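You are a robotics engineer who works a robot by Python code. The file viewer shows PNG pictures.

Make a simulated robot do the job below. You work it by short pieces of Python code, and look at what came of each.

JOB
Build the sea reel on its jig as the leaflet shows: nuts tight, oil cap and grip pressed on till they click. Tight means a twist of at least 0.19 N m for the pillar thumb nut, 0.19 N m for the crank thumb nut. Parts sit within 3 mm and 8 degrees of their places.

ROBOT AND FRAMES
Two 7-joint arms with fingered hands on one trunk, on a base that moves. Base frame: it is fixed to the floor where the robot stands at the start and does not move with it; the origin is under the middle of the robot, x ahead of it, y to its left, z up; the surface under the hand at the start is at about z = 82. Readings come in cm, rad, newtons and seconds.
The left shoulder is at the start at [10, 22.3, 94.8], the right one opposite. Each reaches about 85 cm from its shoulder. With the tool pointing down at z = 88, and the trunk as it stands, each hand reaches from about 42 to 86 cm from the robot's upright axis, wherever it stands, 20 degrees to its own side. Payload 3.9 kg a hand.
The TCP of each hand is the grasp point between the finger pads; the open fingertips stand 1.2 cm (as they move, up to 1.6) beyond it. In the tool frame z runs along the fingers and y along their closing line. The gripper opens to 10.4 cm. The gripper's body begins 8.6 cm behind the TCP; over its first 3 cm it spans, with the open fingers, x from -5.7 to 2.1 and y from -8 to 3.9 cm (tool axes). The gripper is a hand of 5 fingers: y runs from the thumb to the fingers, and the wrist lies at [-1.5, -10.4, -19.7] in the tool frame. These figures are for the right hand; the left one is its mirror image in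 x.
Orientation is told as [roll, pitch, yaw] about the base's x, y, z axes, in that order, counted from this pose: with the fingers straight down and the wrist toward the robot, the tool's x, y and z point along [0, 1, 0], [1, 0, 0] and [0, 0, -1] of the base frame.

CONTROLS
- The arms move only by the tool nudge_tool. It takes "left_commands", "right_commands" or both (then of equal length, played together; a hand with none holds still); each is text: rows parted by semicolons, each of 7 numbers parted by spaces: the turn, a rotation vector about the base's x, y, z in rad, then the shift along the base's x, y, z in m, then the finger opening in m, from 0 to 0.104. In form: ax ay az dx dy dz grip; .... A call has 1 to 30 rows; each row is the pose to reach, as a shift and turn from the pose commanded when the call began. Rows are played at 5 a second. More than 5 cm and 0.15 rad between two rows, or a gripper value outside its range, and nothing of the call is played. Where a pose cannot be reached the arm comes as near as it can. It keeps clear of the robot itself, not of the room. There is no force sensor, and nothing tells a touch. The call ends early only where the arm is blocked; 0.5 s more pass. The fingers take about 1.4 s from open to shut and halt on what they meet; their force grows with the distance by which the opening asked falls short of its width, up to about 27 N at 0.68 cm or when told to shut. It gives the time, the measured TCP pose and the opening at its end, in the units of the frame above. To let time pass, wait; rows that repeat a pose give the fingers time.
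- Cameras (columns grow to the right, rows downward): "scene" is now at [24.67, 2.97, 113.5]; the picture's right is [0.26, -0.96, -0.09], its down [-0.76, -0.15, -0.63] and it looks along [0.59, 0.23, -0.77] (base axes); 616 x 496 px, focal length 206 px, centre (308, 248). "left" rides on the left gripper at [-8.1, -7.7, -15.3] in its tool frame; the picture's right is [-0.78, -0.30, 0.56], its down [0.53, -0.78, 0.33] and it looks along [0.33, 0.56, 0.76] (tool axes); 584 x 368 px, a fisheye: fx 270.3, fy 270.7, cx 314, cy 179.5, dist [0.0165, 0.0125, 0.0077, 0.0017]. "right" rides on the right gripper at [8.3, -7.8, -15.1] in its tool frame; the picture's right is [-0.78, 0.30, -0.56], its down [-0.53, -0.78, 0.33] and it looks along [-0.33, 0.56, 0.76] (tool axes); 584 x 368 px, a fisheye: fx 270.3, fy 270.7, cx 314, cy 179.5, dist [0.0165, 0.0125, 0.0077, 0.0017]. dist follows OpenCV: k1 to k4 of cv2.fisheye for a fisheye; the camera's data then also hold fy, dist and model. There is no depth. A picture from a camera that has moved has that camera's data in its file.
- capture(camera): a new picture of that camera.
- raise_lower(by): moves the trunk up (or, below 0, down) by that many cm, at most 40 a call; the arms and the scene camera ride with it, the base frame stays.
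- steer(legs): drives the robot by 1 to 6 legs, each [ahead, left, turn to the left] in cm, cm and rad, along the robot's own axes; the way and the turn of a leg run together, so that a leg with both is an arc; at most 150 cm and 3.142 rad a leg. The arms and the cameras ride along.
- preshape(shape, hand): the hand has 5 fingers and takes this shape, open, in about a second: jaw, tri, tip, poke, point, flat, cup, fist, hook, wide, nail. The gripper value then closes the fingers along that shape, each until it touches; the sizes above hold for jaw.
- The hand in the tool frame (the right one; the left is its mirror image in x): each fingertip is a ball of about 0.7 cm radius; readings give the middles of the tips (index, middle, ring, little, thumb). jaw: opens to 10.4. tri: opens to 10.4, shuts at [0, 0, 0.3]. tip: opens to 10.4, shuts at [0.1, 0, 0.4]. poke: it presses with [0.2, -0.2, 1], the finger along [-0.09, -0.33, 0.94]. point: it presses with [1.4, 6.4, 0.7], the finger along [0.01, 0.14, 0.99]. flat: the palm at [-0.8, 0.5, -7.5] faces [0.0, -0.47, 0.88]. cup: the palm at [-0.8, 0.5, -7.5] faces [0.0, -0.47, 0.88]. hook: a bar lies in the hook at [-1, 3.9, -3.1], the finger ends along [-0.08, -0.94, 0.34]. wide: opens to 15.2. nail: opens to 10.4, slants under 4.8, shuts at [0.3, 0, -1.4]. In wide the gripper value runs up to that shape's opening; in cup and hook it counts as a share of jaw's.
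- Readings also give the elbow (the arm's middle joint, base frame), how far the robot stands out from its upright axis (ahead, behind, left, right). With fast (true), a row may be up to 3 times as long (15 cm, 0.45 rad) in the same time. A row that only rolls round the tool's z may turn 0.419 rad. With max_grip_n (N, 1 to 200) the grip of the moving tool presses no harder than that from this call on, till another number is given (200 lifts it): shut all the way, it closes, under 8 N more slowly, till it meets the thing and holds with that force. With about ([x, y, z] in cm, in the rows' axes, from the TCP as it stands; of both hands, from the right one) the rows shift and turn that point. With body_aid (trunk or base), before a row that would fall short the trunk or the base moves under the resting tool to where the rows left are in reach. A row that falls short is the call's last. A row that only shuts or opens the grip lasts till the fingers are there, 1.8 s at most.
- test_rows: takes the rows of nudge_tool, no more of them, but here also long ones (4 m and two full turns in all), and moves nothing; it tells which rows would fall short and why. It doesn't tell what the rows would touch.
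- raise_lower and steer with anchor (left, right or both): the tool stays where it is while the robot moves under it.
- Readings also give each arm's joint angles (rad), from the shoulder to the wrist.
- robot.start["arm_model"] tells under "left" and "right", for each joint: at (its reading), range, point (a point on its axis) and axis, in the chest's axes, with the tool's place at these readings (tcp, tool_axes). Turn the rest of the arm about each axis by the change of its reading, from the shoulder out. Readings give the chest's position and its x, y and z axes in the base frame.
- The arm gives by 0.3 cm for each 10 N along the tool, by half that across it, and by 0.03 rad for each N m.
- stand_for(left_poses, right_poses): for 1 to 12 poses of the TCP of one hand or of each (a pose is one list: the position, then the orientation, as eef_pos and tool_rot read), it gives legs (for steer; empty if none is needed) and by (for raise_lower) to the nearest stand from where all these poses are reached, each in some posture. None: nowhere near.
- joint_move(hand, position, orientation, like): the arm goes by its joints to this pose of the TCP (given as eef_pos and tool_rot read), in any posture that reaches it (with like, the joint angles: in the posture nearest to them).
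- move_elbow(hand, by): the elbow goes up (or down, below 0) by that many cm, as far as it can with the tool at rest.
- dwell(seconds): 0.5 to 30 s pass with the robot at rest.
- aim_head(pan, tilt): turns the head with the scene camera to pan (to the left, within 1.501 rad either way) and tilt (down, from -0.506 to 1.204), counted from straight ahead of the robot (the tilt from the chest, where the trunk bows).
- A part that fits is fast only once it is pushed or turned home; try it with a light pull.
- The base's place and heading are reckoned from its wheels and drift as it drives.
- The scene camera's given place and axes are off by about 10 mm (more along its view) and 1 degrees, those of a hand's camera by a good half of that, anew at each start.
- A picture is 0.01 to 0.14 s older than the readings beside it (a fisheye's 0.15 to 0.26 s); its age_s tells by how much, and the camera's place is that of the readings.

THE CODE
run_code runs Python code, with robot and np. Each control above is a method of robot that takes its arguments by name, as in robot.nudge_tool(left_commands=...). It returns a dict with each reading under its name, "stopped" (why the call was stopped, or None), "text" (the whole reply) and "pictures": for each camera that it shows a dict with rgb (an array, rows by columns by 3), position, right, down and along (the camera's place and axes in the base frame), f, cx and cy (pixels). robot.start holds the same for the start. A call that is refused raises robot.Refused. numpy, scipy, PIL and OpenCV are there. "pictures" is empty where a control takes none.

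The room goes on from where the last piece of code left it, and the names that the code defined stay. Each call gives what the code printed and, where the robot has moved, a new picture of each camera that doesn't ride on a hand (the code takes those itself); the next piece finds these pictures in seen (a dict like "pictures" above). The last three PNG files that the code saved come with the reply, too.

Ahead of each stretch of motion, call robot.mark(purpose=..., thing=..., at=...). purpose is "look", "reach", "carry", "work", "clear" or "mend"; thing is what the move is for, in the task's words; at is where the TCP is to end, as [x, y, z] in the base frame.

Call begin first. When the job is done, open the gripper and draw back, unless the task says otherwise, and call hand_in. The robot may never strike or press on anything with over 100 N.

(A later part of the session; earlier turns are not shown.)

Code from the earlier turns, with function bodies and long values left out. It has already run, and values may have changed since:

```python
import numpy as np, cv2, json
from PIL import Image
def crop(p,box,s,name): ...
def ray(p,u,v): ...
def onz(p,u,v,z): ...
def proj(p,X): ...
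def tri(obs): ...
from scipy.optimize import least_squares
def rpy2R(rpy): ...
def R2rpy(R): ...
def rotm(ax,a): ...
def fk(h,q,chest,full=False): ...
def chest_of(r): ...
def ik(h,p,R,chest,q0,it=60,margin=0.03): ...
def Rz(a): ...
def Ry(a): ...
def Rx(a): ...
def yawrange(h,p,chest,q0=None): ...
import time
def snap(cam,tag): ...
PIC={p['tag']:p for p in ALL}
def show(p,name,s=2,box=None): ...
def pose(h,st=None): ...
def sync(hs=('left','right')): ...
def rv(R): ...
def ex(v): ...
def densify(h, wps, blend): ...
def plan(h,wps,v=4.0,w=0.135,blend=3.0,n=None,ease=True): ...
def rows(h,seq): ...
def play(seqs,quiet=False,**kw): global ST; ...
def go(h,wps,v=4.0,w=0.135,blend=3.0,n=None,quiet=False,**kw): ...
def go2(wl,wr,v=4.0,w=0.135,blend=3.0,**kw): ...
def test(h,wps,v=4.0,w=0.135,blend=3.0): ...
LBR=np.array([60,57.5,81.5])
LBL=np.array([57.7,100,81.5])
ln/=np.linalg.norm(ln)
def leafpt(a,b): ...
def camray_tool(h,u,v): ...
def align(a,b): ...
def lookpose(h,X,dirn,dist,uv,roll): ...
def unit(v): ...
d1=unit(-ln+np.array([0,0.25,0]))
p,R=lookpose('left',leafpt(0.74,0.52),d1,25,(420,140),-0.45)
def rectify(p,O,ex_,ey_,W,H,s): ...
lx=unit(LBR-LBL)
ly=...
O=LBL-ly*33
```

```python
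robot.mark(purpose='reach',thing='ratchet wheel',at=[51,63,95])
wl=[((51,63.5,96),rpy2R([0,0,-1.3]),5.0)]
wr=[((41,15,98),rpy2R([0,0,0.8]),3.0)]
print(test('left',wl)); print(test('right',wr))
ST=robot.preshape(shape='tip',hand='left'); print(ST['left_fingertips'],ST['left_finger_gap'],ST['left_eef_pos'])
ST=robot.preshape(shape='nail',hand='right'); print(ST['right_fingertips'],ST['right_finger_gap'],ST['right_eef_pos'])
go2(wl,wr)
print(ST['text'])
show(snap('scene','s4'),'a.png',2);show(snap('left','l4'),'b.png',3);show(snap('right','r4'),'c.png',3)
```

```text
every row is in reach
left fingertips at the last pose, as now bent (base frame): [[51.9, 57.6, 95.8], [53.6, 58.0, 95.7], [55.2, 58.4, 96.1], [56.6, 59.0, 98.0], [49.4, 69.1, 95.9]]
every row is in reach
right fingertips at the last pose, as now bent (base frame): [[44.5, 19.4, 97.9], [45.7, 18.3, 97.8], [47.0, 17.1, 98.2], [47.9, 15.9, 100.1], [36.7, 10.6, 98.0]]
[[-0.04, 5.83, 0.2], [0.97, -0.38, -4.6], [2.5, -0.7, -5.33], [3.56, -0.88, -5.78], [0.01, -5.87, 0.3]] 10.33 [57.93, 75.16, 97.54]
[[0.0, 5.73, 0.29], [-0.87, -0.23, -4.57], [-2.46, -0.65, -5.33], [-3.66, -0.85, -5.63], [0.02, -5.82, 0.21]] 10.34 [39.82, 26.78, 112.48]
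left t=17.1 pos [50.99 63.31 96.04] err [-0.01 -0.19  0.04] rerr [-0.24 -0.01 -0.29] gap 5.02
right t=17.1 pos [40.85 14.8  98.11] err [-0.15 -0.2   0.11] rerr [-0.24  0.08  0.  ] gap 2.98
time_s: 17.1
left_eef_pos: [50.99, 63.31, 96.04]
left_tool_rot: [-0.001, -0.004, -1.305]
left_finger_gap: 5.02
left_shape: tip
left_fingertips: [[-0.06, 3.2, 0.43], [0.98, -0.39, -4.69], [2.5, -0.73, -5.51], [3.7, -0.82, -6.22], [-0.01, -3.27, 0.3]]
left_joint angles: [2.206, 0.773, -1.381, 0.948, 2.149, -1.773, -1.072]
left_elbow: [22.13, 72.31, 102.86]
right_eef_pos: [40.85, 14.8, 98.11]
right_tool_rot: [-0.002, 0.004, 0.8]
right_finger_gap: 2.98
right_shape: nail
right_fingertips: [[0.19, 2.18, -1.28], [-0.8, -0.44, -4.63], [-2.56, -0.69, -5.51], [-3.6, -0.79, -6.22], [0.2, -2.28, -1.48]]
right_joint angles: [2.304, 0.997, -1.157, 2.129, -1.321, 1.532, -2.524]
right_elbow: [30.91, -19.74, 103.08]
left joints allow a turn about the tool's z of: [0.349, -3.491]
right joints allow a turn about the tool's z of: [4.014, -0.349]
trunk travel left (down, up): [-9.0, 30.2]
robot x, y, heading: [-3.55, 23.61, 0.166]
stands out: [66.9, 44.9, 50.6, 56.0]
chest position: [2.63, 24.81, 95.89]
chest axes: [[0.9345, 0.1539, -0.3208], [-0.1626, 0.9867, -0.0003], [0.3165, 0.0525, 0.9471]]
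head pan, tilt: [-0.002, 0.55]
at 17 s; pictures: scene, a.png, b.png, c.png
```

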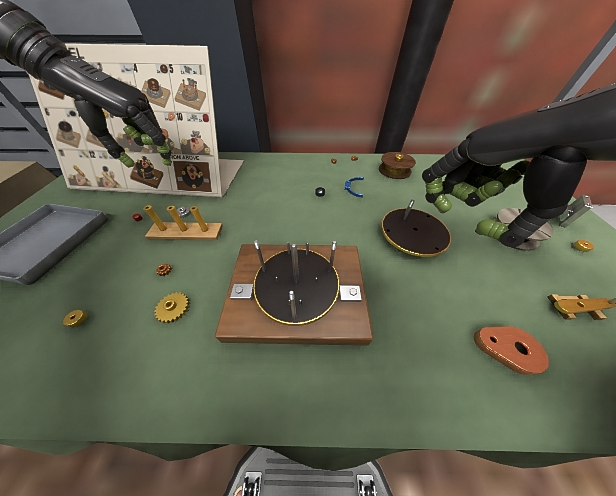

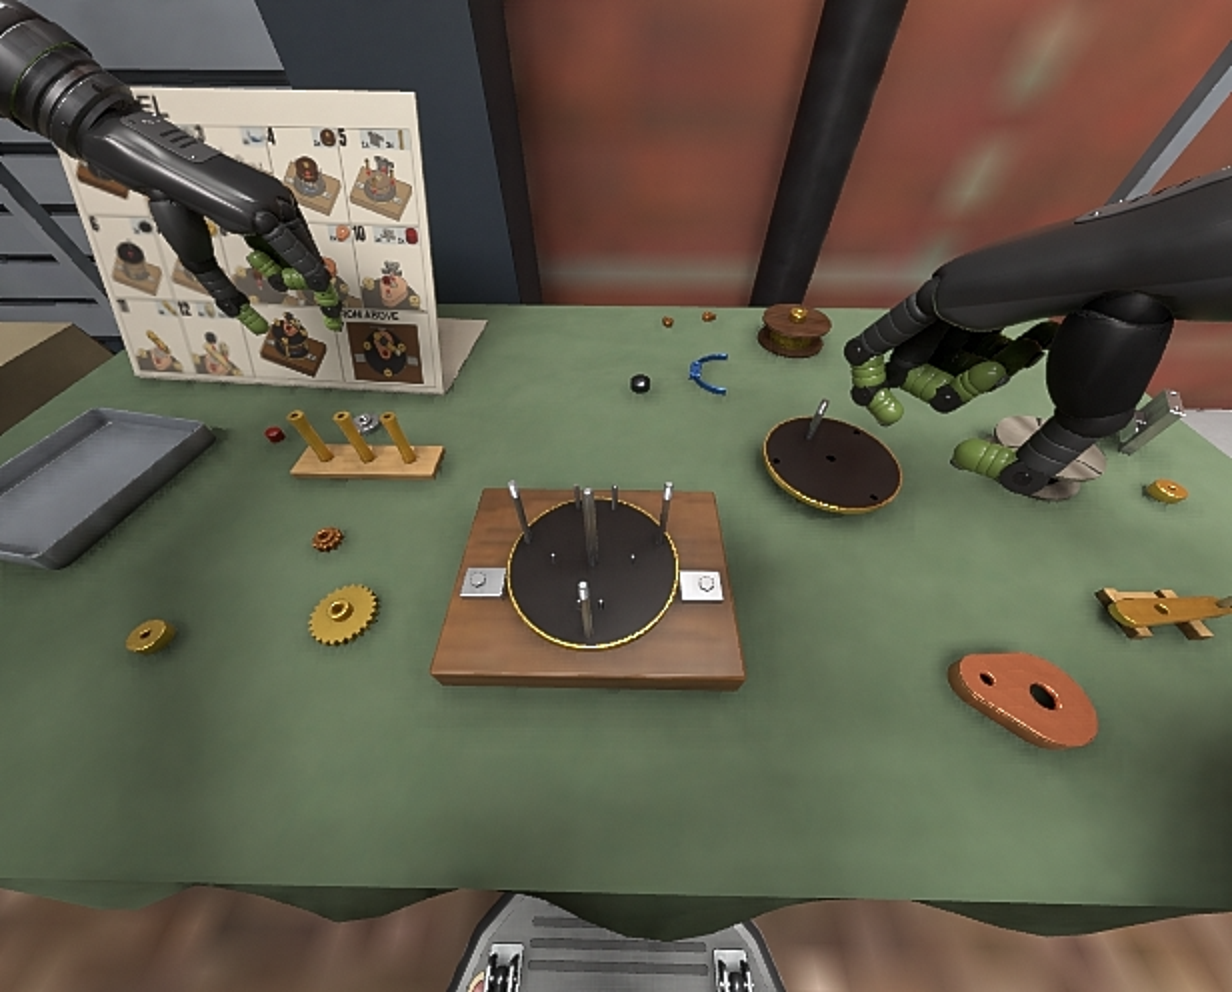

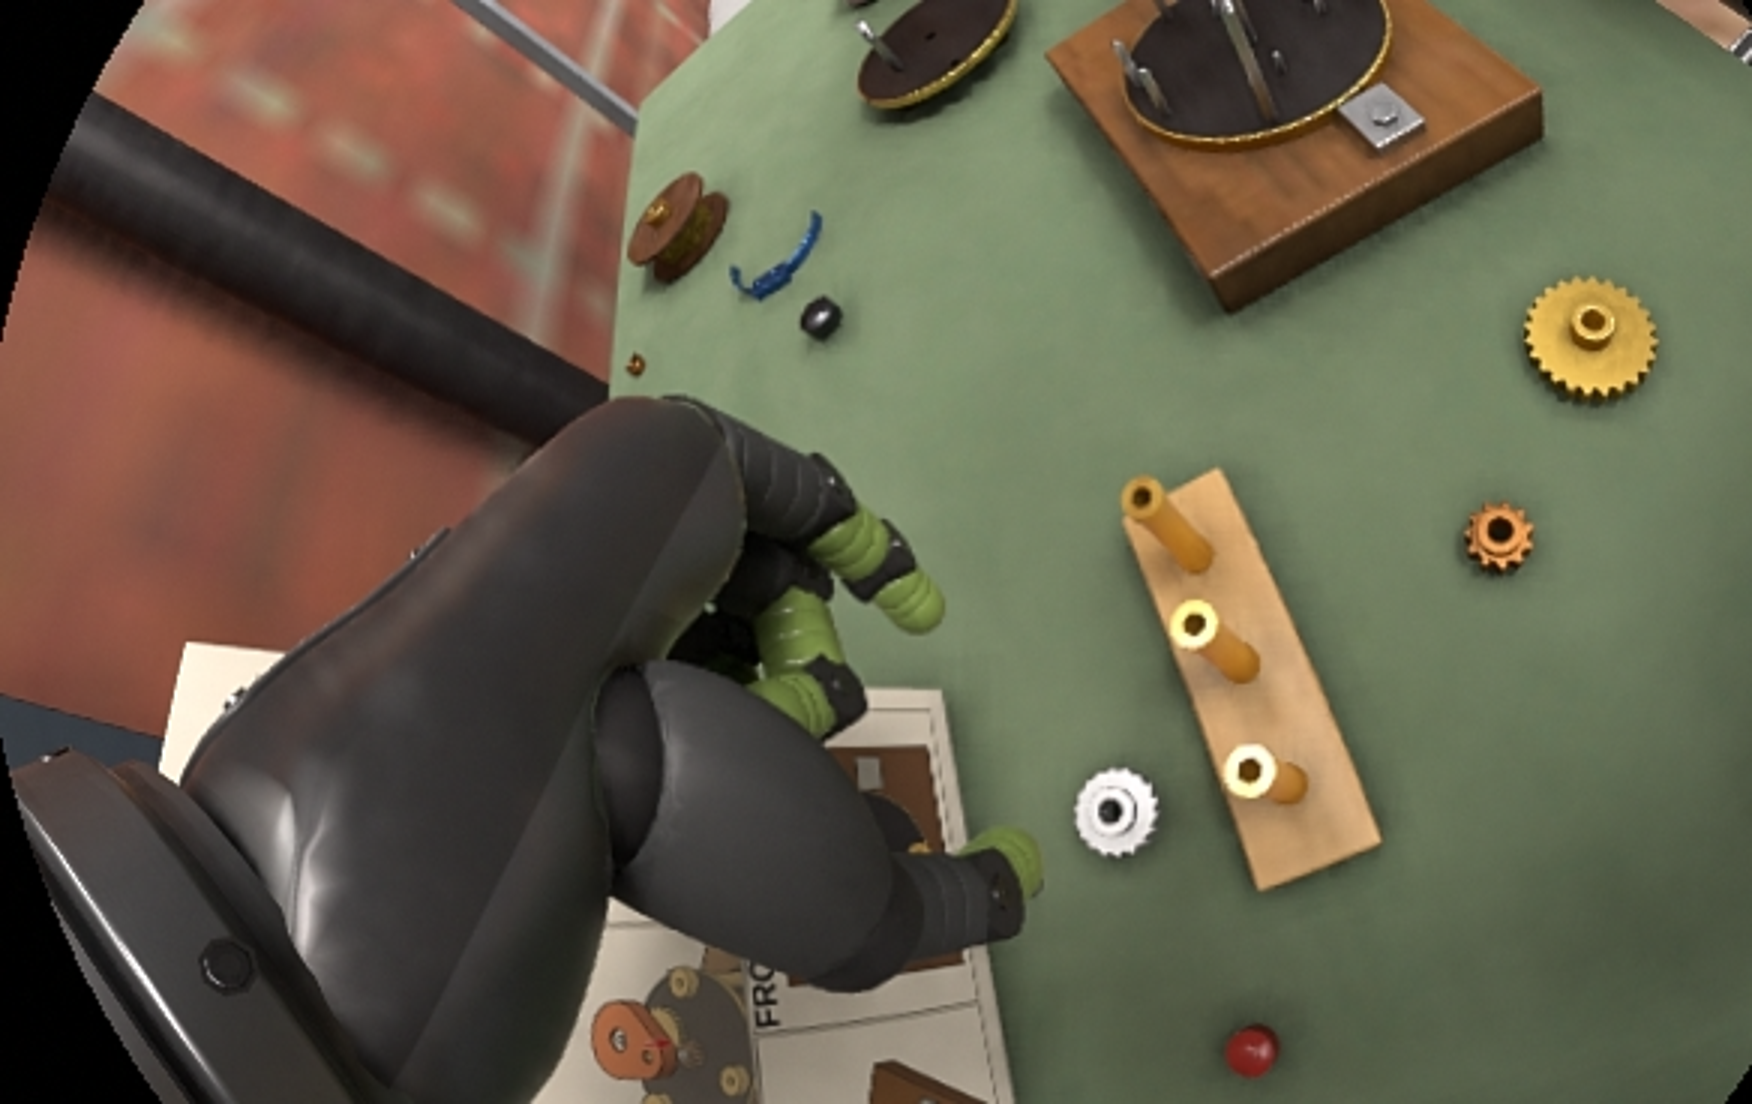

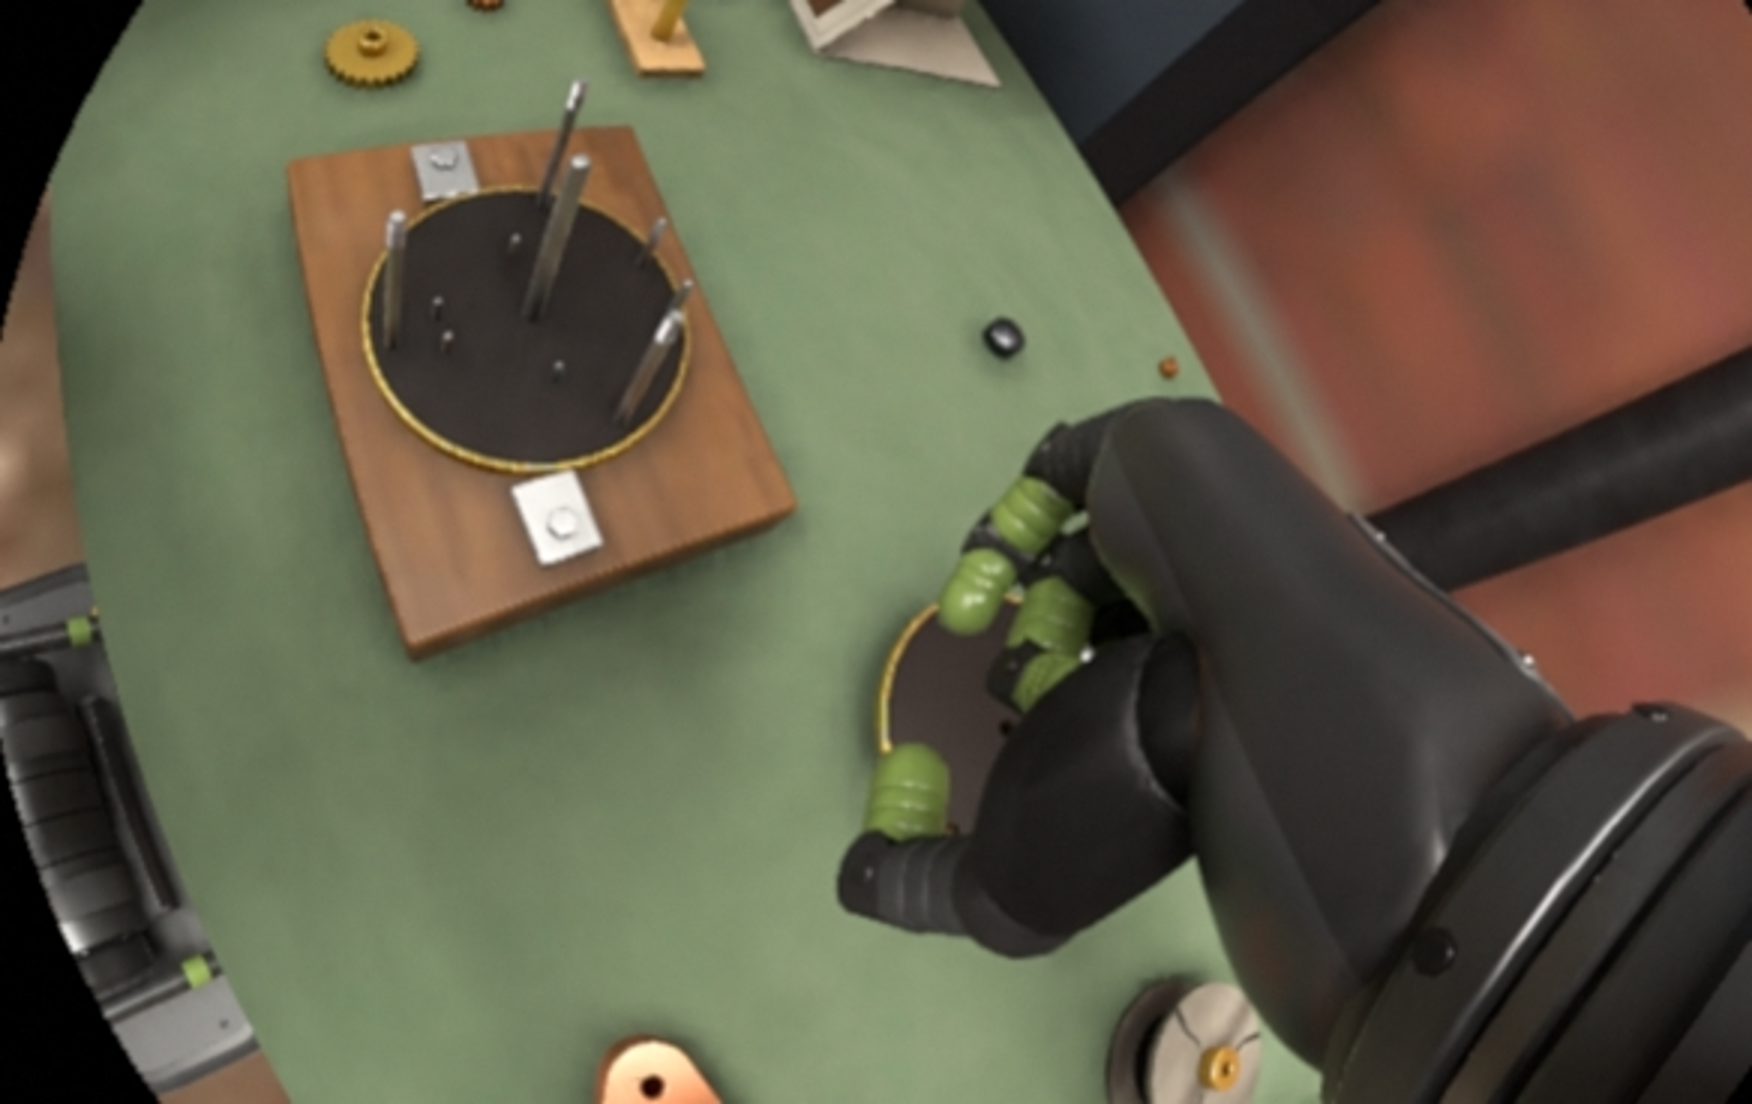

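```python
OBS=[]  # tag,name,u,v,sigma
def addobs(tag,s,d,sig=0.7,box=(0,0)):
    global OBS
    for n,(X,Y) in d.items():
        OBS=[o for o in OBS if not (o[0]==tag and o[1]==n)]
        OBS.append((tag,n,box[0]+X/s-0.5,box[1]+Y/s-0.5,sig))
addobs('s0',2,dict(jFL=(211,620),jFR=(469,642),jBR=(519,477),gear=(178,564),pc=(650,447),ph1=(690,422),ph2=(596,448),ph3=(672,486),cvB=(739,683),cvS=(691,662),spool=(684,301),pw1=(571,315),pw2=(613,309),spool2=(880,427),nutC=(1012,483),nutB=(43,578),star=(1138,777),crk=(919,607),lBR=(342,386),lTR=(288,121),lTL=(30,142),lback=(413,319)))
addobs('l0',2,dict(jFL=(909,696),jFR=(1145,507),jBR=(996,345),jBL=(792,522),gear=(779,697),pc=(1046,204),ph1=(1038,153),ph2=(1010,250),ph3=(1110,223),spool=(861,51),pw1=(739,154),pw2=(769,113),lBR=(627,436),lTR=(406,232),ratch=(598,523),spool2=(1163,48),rkBR=(695,498),rkFR=(718,535)))
addobs('r0',2,dict(jFR=(73,493),jBR=(167,296),pc=(333,311),ph1=(392,295),ph2=(272,288),ph3=(333,377),cvB=(322,608),cvS=(285,579),spool=(476,121),pw1=(352,53),pw2=(404,69),spool2=(565,397),nutC=(637,481),star=(563,702),crk=(498,578)))
addobs('s1',2,dict(jFL=(583,583),jFR=(759,706),jBR=(860,568),jBL=(681,498),gear=(573,532),pc=(1075,599),ph1=(1168,589),ph2=(978,571),ph3=(1109,668),spool=(1193,415),pw1=(968,404),pw2=(1038,404),lBR=(709,431),lTR=(753,228),lback=(776,385),cvS=(1102,957),nutB=(511,510)))
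addobs('s2',2,dict(jFL=(434,675),jFR=(746,678),jBR=(716,492),jBL=(485,490),gear=(342,607),pc=(830,459),ph1=(857,434),ph2=(776,463),ph3=(873,498),cvB=(1041,694),cvS=(986,678),spool=(798,315),pw1=(668,323),pw2=(709,318),spool2=(1053,440),nutC=(1168,489),nutB=(150,634),crk=(1158,608),lBR=(445,394),lTR=(418,97),lTL=(44,89),lback=(489,323),rkFR=(438,475),rkBR=(447,447),rkFL=(293,473)))
addobs('l1',2,dict(jBL=(1061,251),gear=(1059,435),pin=(961,395),nutB=(921,557),ratch=(835,272),lBR=(863,193),lTL=(372,200),p1=(932,242),p2=(886,272),p3=(841,303),rkFR=(977,274),rkBR=(948,243),rkFL=(842,368),rkBL=(818,333)))
addobs('r1',2,dict(jFL=(163,513),jFR=(417,653),jBR=(497,473),jBL=(281,335),gear=(109,388),pin=(124,289),ratch=(223,149),lBR=(318,155),lback=(427,78),p1=(235,196),p2=(196,167),p3=(160,141),pc=(631,487),ph2=(583,464),pw1=(607,209),pw2=(650,231),cvS=(595,711),rkFR=(245,267),rkBR=(275,236),rkFL=(130,182),sp=(352,477)))
addobs('l2',3,dict(lTL=(741,263)))
addobs('l3',3,dict(lTL=(525,328),lBR=(1728,926)))
addobs('l4',3,dict(jBL=(1211,276),jFL=(1541,88),jBR=(1045,55),gear=(1593,321),pin=(1500,530),ratch=(1110,811),lBR=(941,690),lTR=(187,643),p1=(1142,496),p2=(1194,624),p3=(1249,770),rkFR=(1219,467),rkFL=(1381,841),rkBL=(1259,890),pc=(931,35),ph2=(955,64),spool=(655,212),pw2=(636,365)),0.5)
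addobs('r4',3,dict(jFL=(287,163),jFR=(411,650),jBR=(795,507),jBL=(633,126),gear=(372,38),lBR=(815,51),lback=(999,86),pw1=(1169,367),cvS=(652,1086),spool2=(1226,1069),sp=(581,160),rkFR=(640,68),rkBR=(703,67)),0.5)
addobs('s4',2,dict(jFL=(431,675),jFR=(745,678),jBR=(715,492),jBL=(482,489),gear=(338,607),pc=(830,458),ph1=(857,433),ph2=(776,461),ph3=(874,497),cvB=(1043,695),cvS=(988,679),spool=(798,313),lBR=(442,393),lTR=(415,92),lback=(487,320),sp=(588,491),p1=(388,416),p2=(341,416),p3=(296,415)))
GROUP={t:0 for t in ('s0','l0','r0','s1')}   # base stand of each picture; others are in stand 1 (reference)
def grp(tag): return GROUP.get(tag,1)
CAL={c:np.zeros(6) for c in ('scene','left','right')}
GT={0:np.zeros(3),1:np.zeros(3)}
def camRt(p):
    Rc=np.array([p['right'],p['down'],p['along']],float).T
    U,_,Vt=np.linalg.svd(Rc); return U@Vt,np.array(p['position'],float)
def corr(p,cal=None,g=None,dp=None):
    cal=CAL[p['cam']] if cal is None else cal
    if '_Rt' not in p: p['_Rt']=camRt(p)
    Rc,t=p['_Rt']; t=t+Rc@cal[:3]; Rc=Rc@ex(cal[3:])
    if dp is not None: t=t+dp[:3]; Rc=ex(dp[3:])@Rc
    if g is not None: Rg=Rz(g[2]); t=Rg@t+np.r_[g[:2],0]; Rc=Rg@Rc
    q=dict(p); q.update(position=t,right=Rc[:,0],down=Rc[:,1],along=Rc[:,2]); return q
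PTS={}
def BA(ref=1,sp=0.05,sr=0.001,verbose=True,skip=()):
    obs=[o for o in OBS if o[0] not in skip]
    names=sorted({o[1] for o in obs if sum(1 for k in obs if k[1]==o[1])>1})
    obs=[o for o in obs if o[1] in names]
    tags=sorted({o[0] for o in obs}); gs=sorted({grp(t) for t in tags}-{ref})
    for n in names:
        if n not in PTS: PTS[n]=tri([(corr(PIC[o[0]],g=GT.get(grp(o[0]))),o[2],o[3]) for o in obs if o[1]==n])[0]
    cams=['scene','left','right']
    x0=np.r_[np.concatenate([CAL[c] for c in cams]),np.concatenate([GT.get(g,np.zeros(3)) for g in gs]),np.zeros(6*len(tags)),np.concatenate([PTS[n] for n in names])]
    o1=18;o2=o1+3*len(gs);o3=o2+6*len(tags)
    by={t:[o for o in obs if o[0]==t] for t in tags}
    idx={t:[names.index(o[1]) for o in by[t]] for t in tags}
    uv={t:np.array([o[2:4] for o in by[t]]) for t in tags}; sg={t:np.array([o[4] for o in by[t]])[:,None] for t in tags}
    pri=np.r_[[0.7,0.7,1.2,.015,.015,.015],[0.4,0.4,0.6,.009,.009,.009]*2,[2,2,0.03]*len(gs),[sp,sp,sp,sr,sr,sr]*len(tags)]
    def res(x,raw=False):
        X=x[o3:].reshape(-1,3); out=[]
        for i,t in enumerate(tags):
            p=PIC[t]; c=cams.index(p['cam']); g=grp(t)
            q=corr(p,x[6*c:6*c+6],None if g==ref else x[o1+3*gs.index(g):o1+3*gs.index(g)+3],x[o2+6*i:o2+6*i+6])
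            d=proj(q,X[idx[t]])-uv[t]; out.append(d if raw else (d/sg[t]).ravel())
        if raw: return out
        return np.r_[np.concatenate(out),x[:o3]/pri]
    s=least_squares(res,x0,loss='soft_l1',f_scale=1.5,x_scale='jac',max_nfev=25)
    x=s.x; sd=np.sqrt(np.diag(np.linalg.pinv(s.jac.T@s.jac)))
    for i,c in enumerate(cams):
        CAL[c]=x[6*i:6*i+6].copy(); print(c,x[6*i:6*i+3],np.degrees(x[6*i+3:6*i+6]),'sd',sd[6*i:6*i+3],np.degrees(sd[6*i+3:6*i+6]))
    for i,g in enumerate(gs): GT[g]=x[o1+3*i:o1+3*i+3].copy(); print('g',g,GT[g][:2],np.degrees(GT[g][2]))
    for i,n in enumerate(names):
        PTS[n]=x[o3+3*i:o3+3*i+3].copy()
        if verbose: print(n,PTS[n],sd[o3+3*i:o3+3*i+3])
    for i,(t,d) in enumerate(zip(tags,res(x,True))):
        print(t,'rms %.2f'%np.sqrt((d**2).mean()),x[o2+6*i:o2+6*i+3],[(o[1],np.round(e,1)) for o,e in zip(by[t],d) if np.linalg.norm(e)>1.3])
t=time.time();BA();print(time.time()-t)
```

```text
scene [-0.57 -0.25 -0.94] [-0.04 -0.63 -0.84] sd [0.09 0.22 0.17] [0.11 0.1  0.1 ]
left [-0.08 -0.45  1.42] [-0.03  0.12  0.41] sd [0.14 0.16 0.18] [0.13 0.11 0.11]
right [0.99 0.13 0.1 ] [ 0.58  0.27 -0.21] sd [0.19 0.16 0.17] [0.13 0.14 0.11]
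g 0 [0.02 0.38] 0.21216785604014274
crk [ 42.43 -11.63  83.54] [0.16 0.2  0.35]
cvB [33.74  0.47 83.34] [0.13 0.14 0.33]
cvS [34.27  3.87 83.35] [0.11 0.12 0.32]
gear [30.79 52.65 83.33] [0.07 0.08 0.3 ]
jBL [43.7  45.29 84.7 ] [0.07 0.07 0.3 ]
jBR [47.28 23.86 84.55] [0.09 0.09 0.3 ]
jFL [27.17 42.51 84.55] [0.08 0.08 0.29]
jFR [30.87 21.07 84.12] [0.09 0.09 0.33]
lBR [59.74 57.78 82.48] [0.09 0.07 0.32]
lTL [ 71.25 101.13 108.46] [0.26 0.32 0.26]
lTR [ 74.64  59.07 108.3 ] [0.15 0.11 0.26]
lback [78.83 59.62 82.12] [0.43 0.32 0.41]
nutB [26.21 66.02 83.12] [0.08 0.14 0.32]
nutC [ 57.33 -21.29  83.26] [0.24 0.28 0.37]
p1 [47.74 55.68 88.58] [0.07 0.08 0.3 ]
p2 [47.02 60.17 88.61] [0.07 0.08 0.31]
p3 [46.32 64.58 88.54] [0.07 0.08 0.31]
pc [54.92 11.9  83.86] [0.12 0.12 0.3 ]
ph1 [59.5   8.47 83.89] [0.17 0.13 0.32]
ph2 [53.54 17.49 83.77] [0.11 0.11 0.3 ]
ph3 [50.07  8.61 83.86] [0.14 0.12 0.32]
pin [37.09 58.49 82.76] [0.07 0.08 0.34]
pw1 [83.3  31.69 82.39] [0.3  0.14 0.35]
pw2 [86.03 25.5  82.48] [0.2  0.14 0.32]
ratch [52.73 64.15 82.89] [0.11 0.08 0.35]
rkBL [48.05 67.86 82.14] [0.17 0.09 0.66]
rkBR [50.23 53.19 82.79] [0.11 0.11 0.33]
rkFL [43.67 67.12 82.74] [0.07 0.09 0.34]
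rkFR [46.09 52.47 82.73] [0.07 0.08 0.31]
sp [37.23 33.19 94.45] [0.09 0.1  0.29]
spool [81.7  13.32 86.18] [0.19 0.14 0.31]
spool2 [59.51 -9.71 86.09] [0.21 0.21 0.34]
star [ 34.31 -21.66  83.53] [0.2  0.37 0.53]
l0 rms 0.36 [-0.01 -0.01  0.01] []
l1 rms 0.28 [0.   0.02 0.  ] []
l2 rms 0.28 [ 0.01 -0.01  0.  ] []
l3 rms 0.73 [-0.01  0.02 -0.03] [('lTL', array([0.1, 1.4]))]
l4 rms 0.16 [-0.02 -0.02  0.01] []
r0 rms 0.47 [0.   0.01 0.01] [('jFR', array([-2.2, -0.4]))]
r1 rms 0.37 [ 0.   -0.01  0.01] []
r4 rms 0.43 [ 0.   -0.   -0.02] [('jBL', array([-1.3, -0.1]))]
s0 rms 0.83 [-0.01  0.02  0.01] [('jFR', array([-4.8,  0.8])), ('jBR', array([-1.4,  0.1]))]
s1 rms 0.53 [ 0.02 -0.02  0.01] [('jFR', array([0.1, 2.6]))]
s2 rms 0.42 [-0.01  0.   -0.01] [('rkFR', array([-1.8,  0.3]))]
s4 rms 0.33 [ 0.02  0.   -0.02] []
4.342850685119629
at 17 s; pictures: none, as the robot has not moved
```

```python
from PIL import ImageDraw
def overlay(p,box,s,curves=(),pts=(),name=None,grid=0,gain=1.0,gamma=1.0):
    rgb=p['rgb']
    if gain!=1 or gamma!=1: rgb=(np.clip((rgb/255.)**gamma*gain,0,1)*255).astype(np.uint8)
    box=[int(b) for b in box]
    im=Image.fromarray(rgb).crop(box); im=im.resize((im.width*s,im.height*s),Image.BICUBIC); d=ImageDraw.Draw(im)
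    T=lambda uv:(np.atleast_2d(uv)+0.5-box[:2])*s
    for uv,col in curves:
        q=T(uv); d.line([tuple(a) for a in q],fill=col,width=1)
    for uv,col in pts:
        for a in T(uv): d.line([a[0]-5,a[1],a[0]+5,a[1]],fill=col); d.line([a[0],a[1]-5,a[0],a[1]+5],fill=col)
    if name: im.save(name)
    return im
def circ(c,r,n=48,R=None):
    a=np.linspace(0,2*np.pi,n+1); X=np.stack([r*np.cos(a),r*np.sin(a),0*a],1)
    return np.array(c)+(X if R is None else X@R.T)
def ball(q,c,r):
    d=unit(c-q['position']); return proj(q,circ(c,r,32,align(np.array([0,0,1.]),d)))
def tipsW(h,st):
    p,R=pose(h,st); return p+np.array(st[h+'_fingertips'])@R.T
def sheet(ims,name,cols=None):
    cols=cols or len(ims); w=max(i.width for i in ims); h=max(i.height for i in ims); rws=(len(ims)+cols-1)//cols
    S_=Image.new('RGB',(w*cols,h*rws))
    for k,i in enumerate(ims): S_.paste(i,(w*(k%cols),h*(k//cols)))
    S_.save(name)
ims=[]
for tag,h,box in (('l4','left',(240,150,380,330)),('r4','right',(250,150,390,330))):
    p=PIC[tag]; T_=tipsW(h,p['st'])
    ims.append(overlay(p,box,6,[(ball(p,c,0.7),'red') for c in T_]+[(ball(corr(p),c,0.7),'cyan') for c in T_]))
sheet(ims,'a.png')
p=PIC['s4']; T_=np.vstack([tipsW('left',p['st']),tipsW('right',p['st'])])
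sheet([overlay(p,b,6,[(ball(p,c,0.7),'red') for c in T_]+[(ball(corr(p),c,0.7),'cyan') for c in T_]) for b in ((80,100,200,200),(410,150,540,260))],'b.png')
```

```text
at 17 s; pictures: a.png, b.png
```

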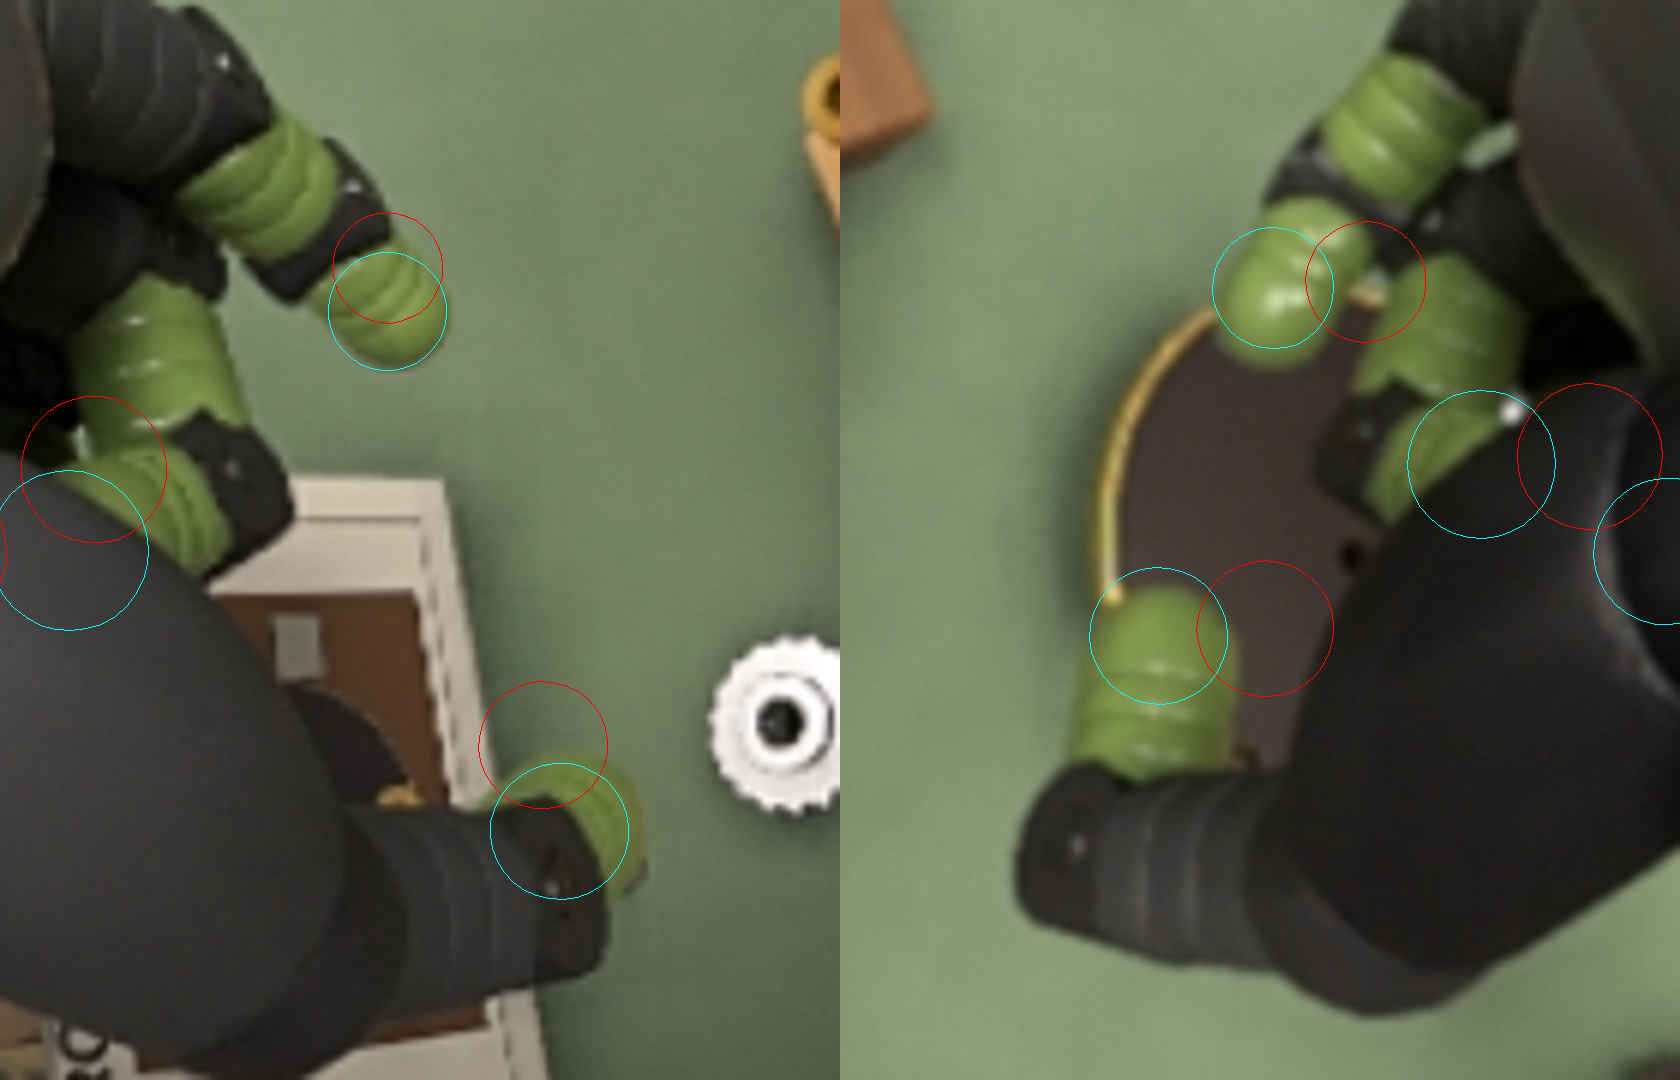

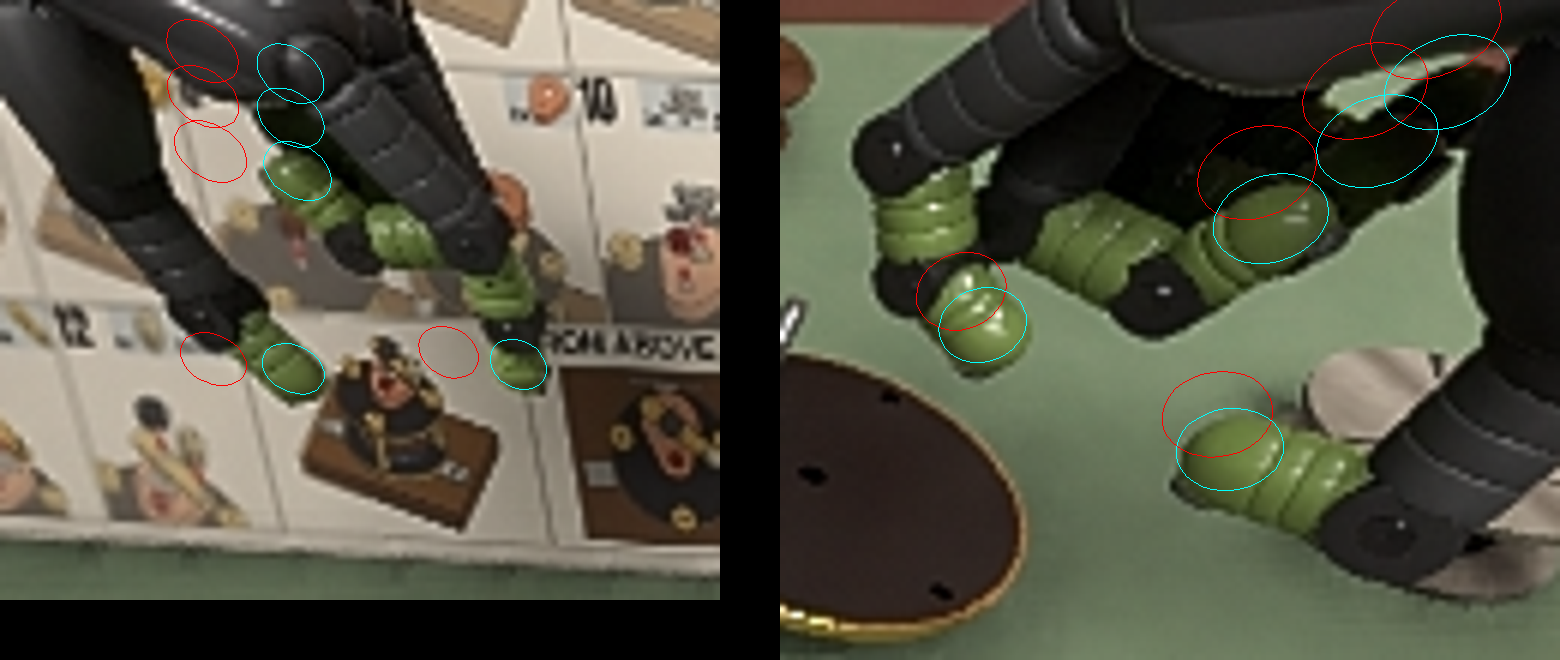

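```python
FIX=[] # tag, X(world), u, v, sigma
def addtip(tag,h,i,s,box,XY,sig=0.7):
    FIX.append((tag,tipsW(h,PIC[tag]['st'])[i],box[0]+XY[0]/s-0.5,box[1]+XY[1]/s-0.5,sig))
addtip('l4','left',0,6,(240,150),(390,313));addtip('l4','left',4,6,(240,150),(570,836),1.0)
addtip('r4','right',0,6,(250,150),(433,309));addtip('r4','right',4,6,(250,150),(322,660))
addtip('s4','left',0,6,(80,100),(520,368));addtip('s4','left',4,6,(80,100),(297,372))
addtip('s4','right',0,6,(410,150),(200,332));addtip('s4','right',4,6,(410,150),(453,461))
addtip('s4','right',1,6,(410,150),(495,222),1.0)
OBS=[o for o in OBS if not (o[1]=='jFR' and o[0] in('s0','s1','r0'))]
DP={}
def BA(ref=1,sp=0.04,sr=0.0008,verbose=True,skip=(),thr=1.0):
    obs=[o for o in OBS if o[0] not in skip]
    names=sorted({o[1] for o in obs if sum(1 for k in obs if k[1]==o[1])>1})
    obs=[o for o in obs if o[1] in names]
    tags=sorted({o[0] for o in obs}); gs=sorted({grp(t) for t in tags}-{ref})
    for n in names:
        if n not in PTS: PTS[n]=tri([(corr(PIC[o[0]],g=GT.get(grp(o[0]))),o[2],o[3]) for o in obs if o[1]==n])[0]
    cams=['scene','left','right']
    x0=np.r_[np.concatenate([CAL[c] for c in cams]),np.concatenate([GT.get(g,np.zeros(3)) for g in gs]),np.zeros(6*len(tags)),np.concatenate([PTS[n] for n in names])]
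    o1=18;o2=o1+3*len(gs);o3=o2+6*len(tags)
    by={t:[o for o in obs if o[0]==t] for t in tags}
    idx={t:[names.index(o[1]) for o in by[t]] for t in tags}
    uv={t:np.array([o[2:4] for o in by[t]]) for t in tags}; sg={t:np.array([o[4] for o in by[t]])[:,None] for t in tags}
    pri=np.r_[[0.7,0.7,1.2,.015,.015,.015],[0.6,0.6,1.0,.009,.009,.009]*2,[2,2,0.03]*len(gs),[sp,sp,sp,sr,sr,sr]*len(tags)]
    def res(x,raw=False):
        X=x[o3:].reshape(-1,3); out=[]; fx=[]
        for i,t in enumerate(tags):
            p=PIC[t]; c=cams.index(p['cam']); g=grp(t)
            q=corr(p,x[6*c:6*c+6],None if g==ref else x[o1+3*gs.index(g):o1+3*gs.index(g)+3],x[o2+6*i:o2+6*i+6])
            d=proj(q,X[idx[t]])-uv[t]; out.append(d if raw else (d/sg[t]).ravel())
        for f in FIX:
            p=PIC[f[0]]; c=cams.index(p['cam']); fx.append((proj(corr(p,x[6*c:6*c+6]),f[1])[0]-f[2:4])/(1 if raw else f[4]))
        if raw: return out,fx
        return np.r_[np.concatenate(out),np.concatenate(fx),x[:o3]/pri]
    s=least_squares(res,x0,loss='soft_l1',f_scale=1.5,x_scale='jac',max_nfev=25)
    x=s.x; sd=np.sqrt(np.diag(np.linalg.pinv(s.jac.T@s.jac)))
    for i,c in enumerate(cams):
        CAL[c]=x[6*i:6*i+6].copy(); print(c,x[6*i:6*i+3],np.degrees(x[6*i+3:6*i+6]),'sd',sd[6*i:6*i+3],np.degrees(sd[6*i+3:6*i+6]))
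    for i,g in enumerate(gs): GT[g]=x[o1+3*i:o1+3*i+3].copy(); print('g',g,GT[g][:2],np.degrees(GT[g][2]))
    for i,n in enumerate(names):
        PTS[n]=x[o3+3*i:o3+3*i+3].copy()
        if verbose: print(n,PTS[n],sd[o3+3*i:o3+3*i+3])
    out,fx=res(x,True)
    for i,(t,d) in enumerate(zip(tags,out)):
        DP[t]=x[o2+6*i:o2+6*i+6].copy()
        print(t,'rms %.2f'%np.sqrt((d**2).mean()),x[o2+6*i:o2+6*i+3],[(o[1],np.round(e,1)) for o,e in zip(by[t],d) if np.linalg.norm(e)>thr])
    print('tips',np.round(fx,1).tolist())
BA()
def C(tag):
    return corr(PIC[tag],g=GT.get(grp(tag)))
overlay(PIC['r4'],(110,20,240,170),9,name='a.png',gamma=0.7)
overlay(PIC['l4'],(340,140,480,310),8,name='b.png')
overlay(PIC['s4'],(240,230,360,335),11,name='c.png',gamma=0.7)
```

```text
scene [-0.58 -0.4  -0.92] [-0.08 -0.67 -0.87] sd [0.07 0.06 0.05] [0.1  0.08 0.06]
left [-0.14 -0.49  1.41] [-0.06  0.12  0.37] sd [0.05 0.06 0.06] [0.1  0.1  0.08]
right [ 0.97 -0.13  0.09] [ 0.47  0.3  -0.34] sd [0.05 0.06 0.08] [0.11 0.11 0.08]
g 0 [0.05 0.4 ] 0.22734203176856715
crk [ 42.56 -11.53  83.65] [0.13 0.16 0.2 ]
cvB [33.86  0.54 83.45] [0.09 0.11 0.16]
cvS [34.36  3.98 83.47] [0.08 0.08 0.15]
gear [30.85 52.66 83.45] [0.05 0.06 0.09]
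jBL [43.73 45.33 84.83] [0.06 0.06 0.09]
jBR [47.33 23.97 84.68] [0.08 0.06 0.11]
jFL [27.24 42.54 84.67] [0.05 0.06 0.09]
jFR [30.87 21.2  84.44] [0.06 0.06 0.16]
lBR [59.73 57.8  82.58] [0.07 0.05 0.11]
lTL [ 71.23 101.15 108.51] [0.24 0.3  0.1 ]
lTR [ 74.6   59.1  108.35] [0.13 0.07 0.08]
lback [78.7  59.61 82.25] [0.42 0.3  0.3 ]
nutB [26.26 66.02 83.23] [0.07 0.13 0.15]
nutC [ 57.46 -21.17  83.35] [0.22 0.24 0.24]
p1 [47.76 55.7  88.69] [0.06 0.06 0.11]
p2 [47.04 60.18 88.72] [0.06 0.06 0.12]
p3 [46.34 64.58 88.66] [0.06 0.05 0.13]
pc [54.98 12.   83.97] [0.1  0.07 0.13]
ph1 [59.55  8.59 84.01] [0.15 0.08 0.16]
ph2 [53.59 17.59 83.87] [0.09 0.07 0.12]
ph3 [50.15  8.71 83.97] [0.12 0.08 0.15]
pin [37.13 58.49 82.88] [0.06 0.07 0.16]
pw1 [83.26 31.79 82.51] [0.28 0.11 0.22]
pw2 [86.01 25.61 82.57] [0.18 0.1  0.16]
ratch [52.73 64.15 83.  ] [0.1  0.06 0.19]
rkBL [48.06 67.85 82.25] [0.16 0.07 0.58]
rkBR [50.24 53.21 82.89] [0.1  0.1  0.16]
rkFL [43.69 67.11 82.85] [0.06 0.06 0.16]
rkFR [46.12 52.49 82.84] [0.06 0.06 0.11]
sp [37.26 33.27 94.6 ] [0.07 0.08 0.12]
spool [81.7  13.45 86.28] [0.18 0.09 0.14]
spool2 [59.61 -9.58 86.21] [0.19 0.17 0.2 ]
star [ 34.47 -21.57  83.64] [0.15 0.34 0.43]
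l0 rms 0.30 [-0.01  0.    0.01] []
l1 rms 0.28 [0.01 0.01 0.  ] []
l2 rms 0.34 [ 0.01 -0.01  0.  ] []
l3 rms 0.76 [-0.01  0.01 -0.02] [('lTL', array([0.1, 1.5]))]
l4 rms 0.16 [-0.02 -0.01  0.01] []
r0 rms 0.23 [-0.01  0.    0.  ] []
r1 rms 0.37 [-0.02 -0.01  0.01] []
r4 rms 0.43 [ 0.03 -0.02 -0.  ] [('jBL', array([-1.1, -0.1])), ('spool2', array([-0.7, -0.8]))]
s0 rms 0.43 [-0.01  0.02  0.01] [('jBR', array([-1.7,  0.1])), ('lback', array([-1.2,  0.5]))]
s1 rms 0.30 [ 0.03 -0.02  0.01] []
s2 rms 0.44 [-0.01  0.01 -0.01] [('jFL', array([ 0.2, -1.1])), ('jBR', array([-1.1,  0.8])), ('rkFR', array([-1.7,  0.3]))]
s4 rms 0.36 [ 0.01  0.01 -0.01] []
tips [[0.4, 0.2], [-0.9, -0.4], [0.1, -0.2], [-0.5, -0.5], [0.0, -0.0], [-0.3, 0.1], [0.8, 0.1], [-0.2, -0.5], [-0.3, 0.9]]
at 17 s; pictures: a.png, b.png, c.png
```

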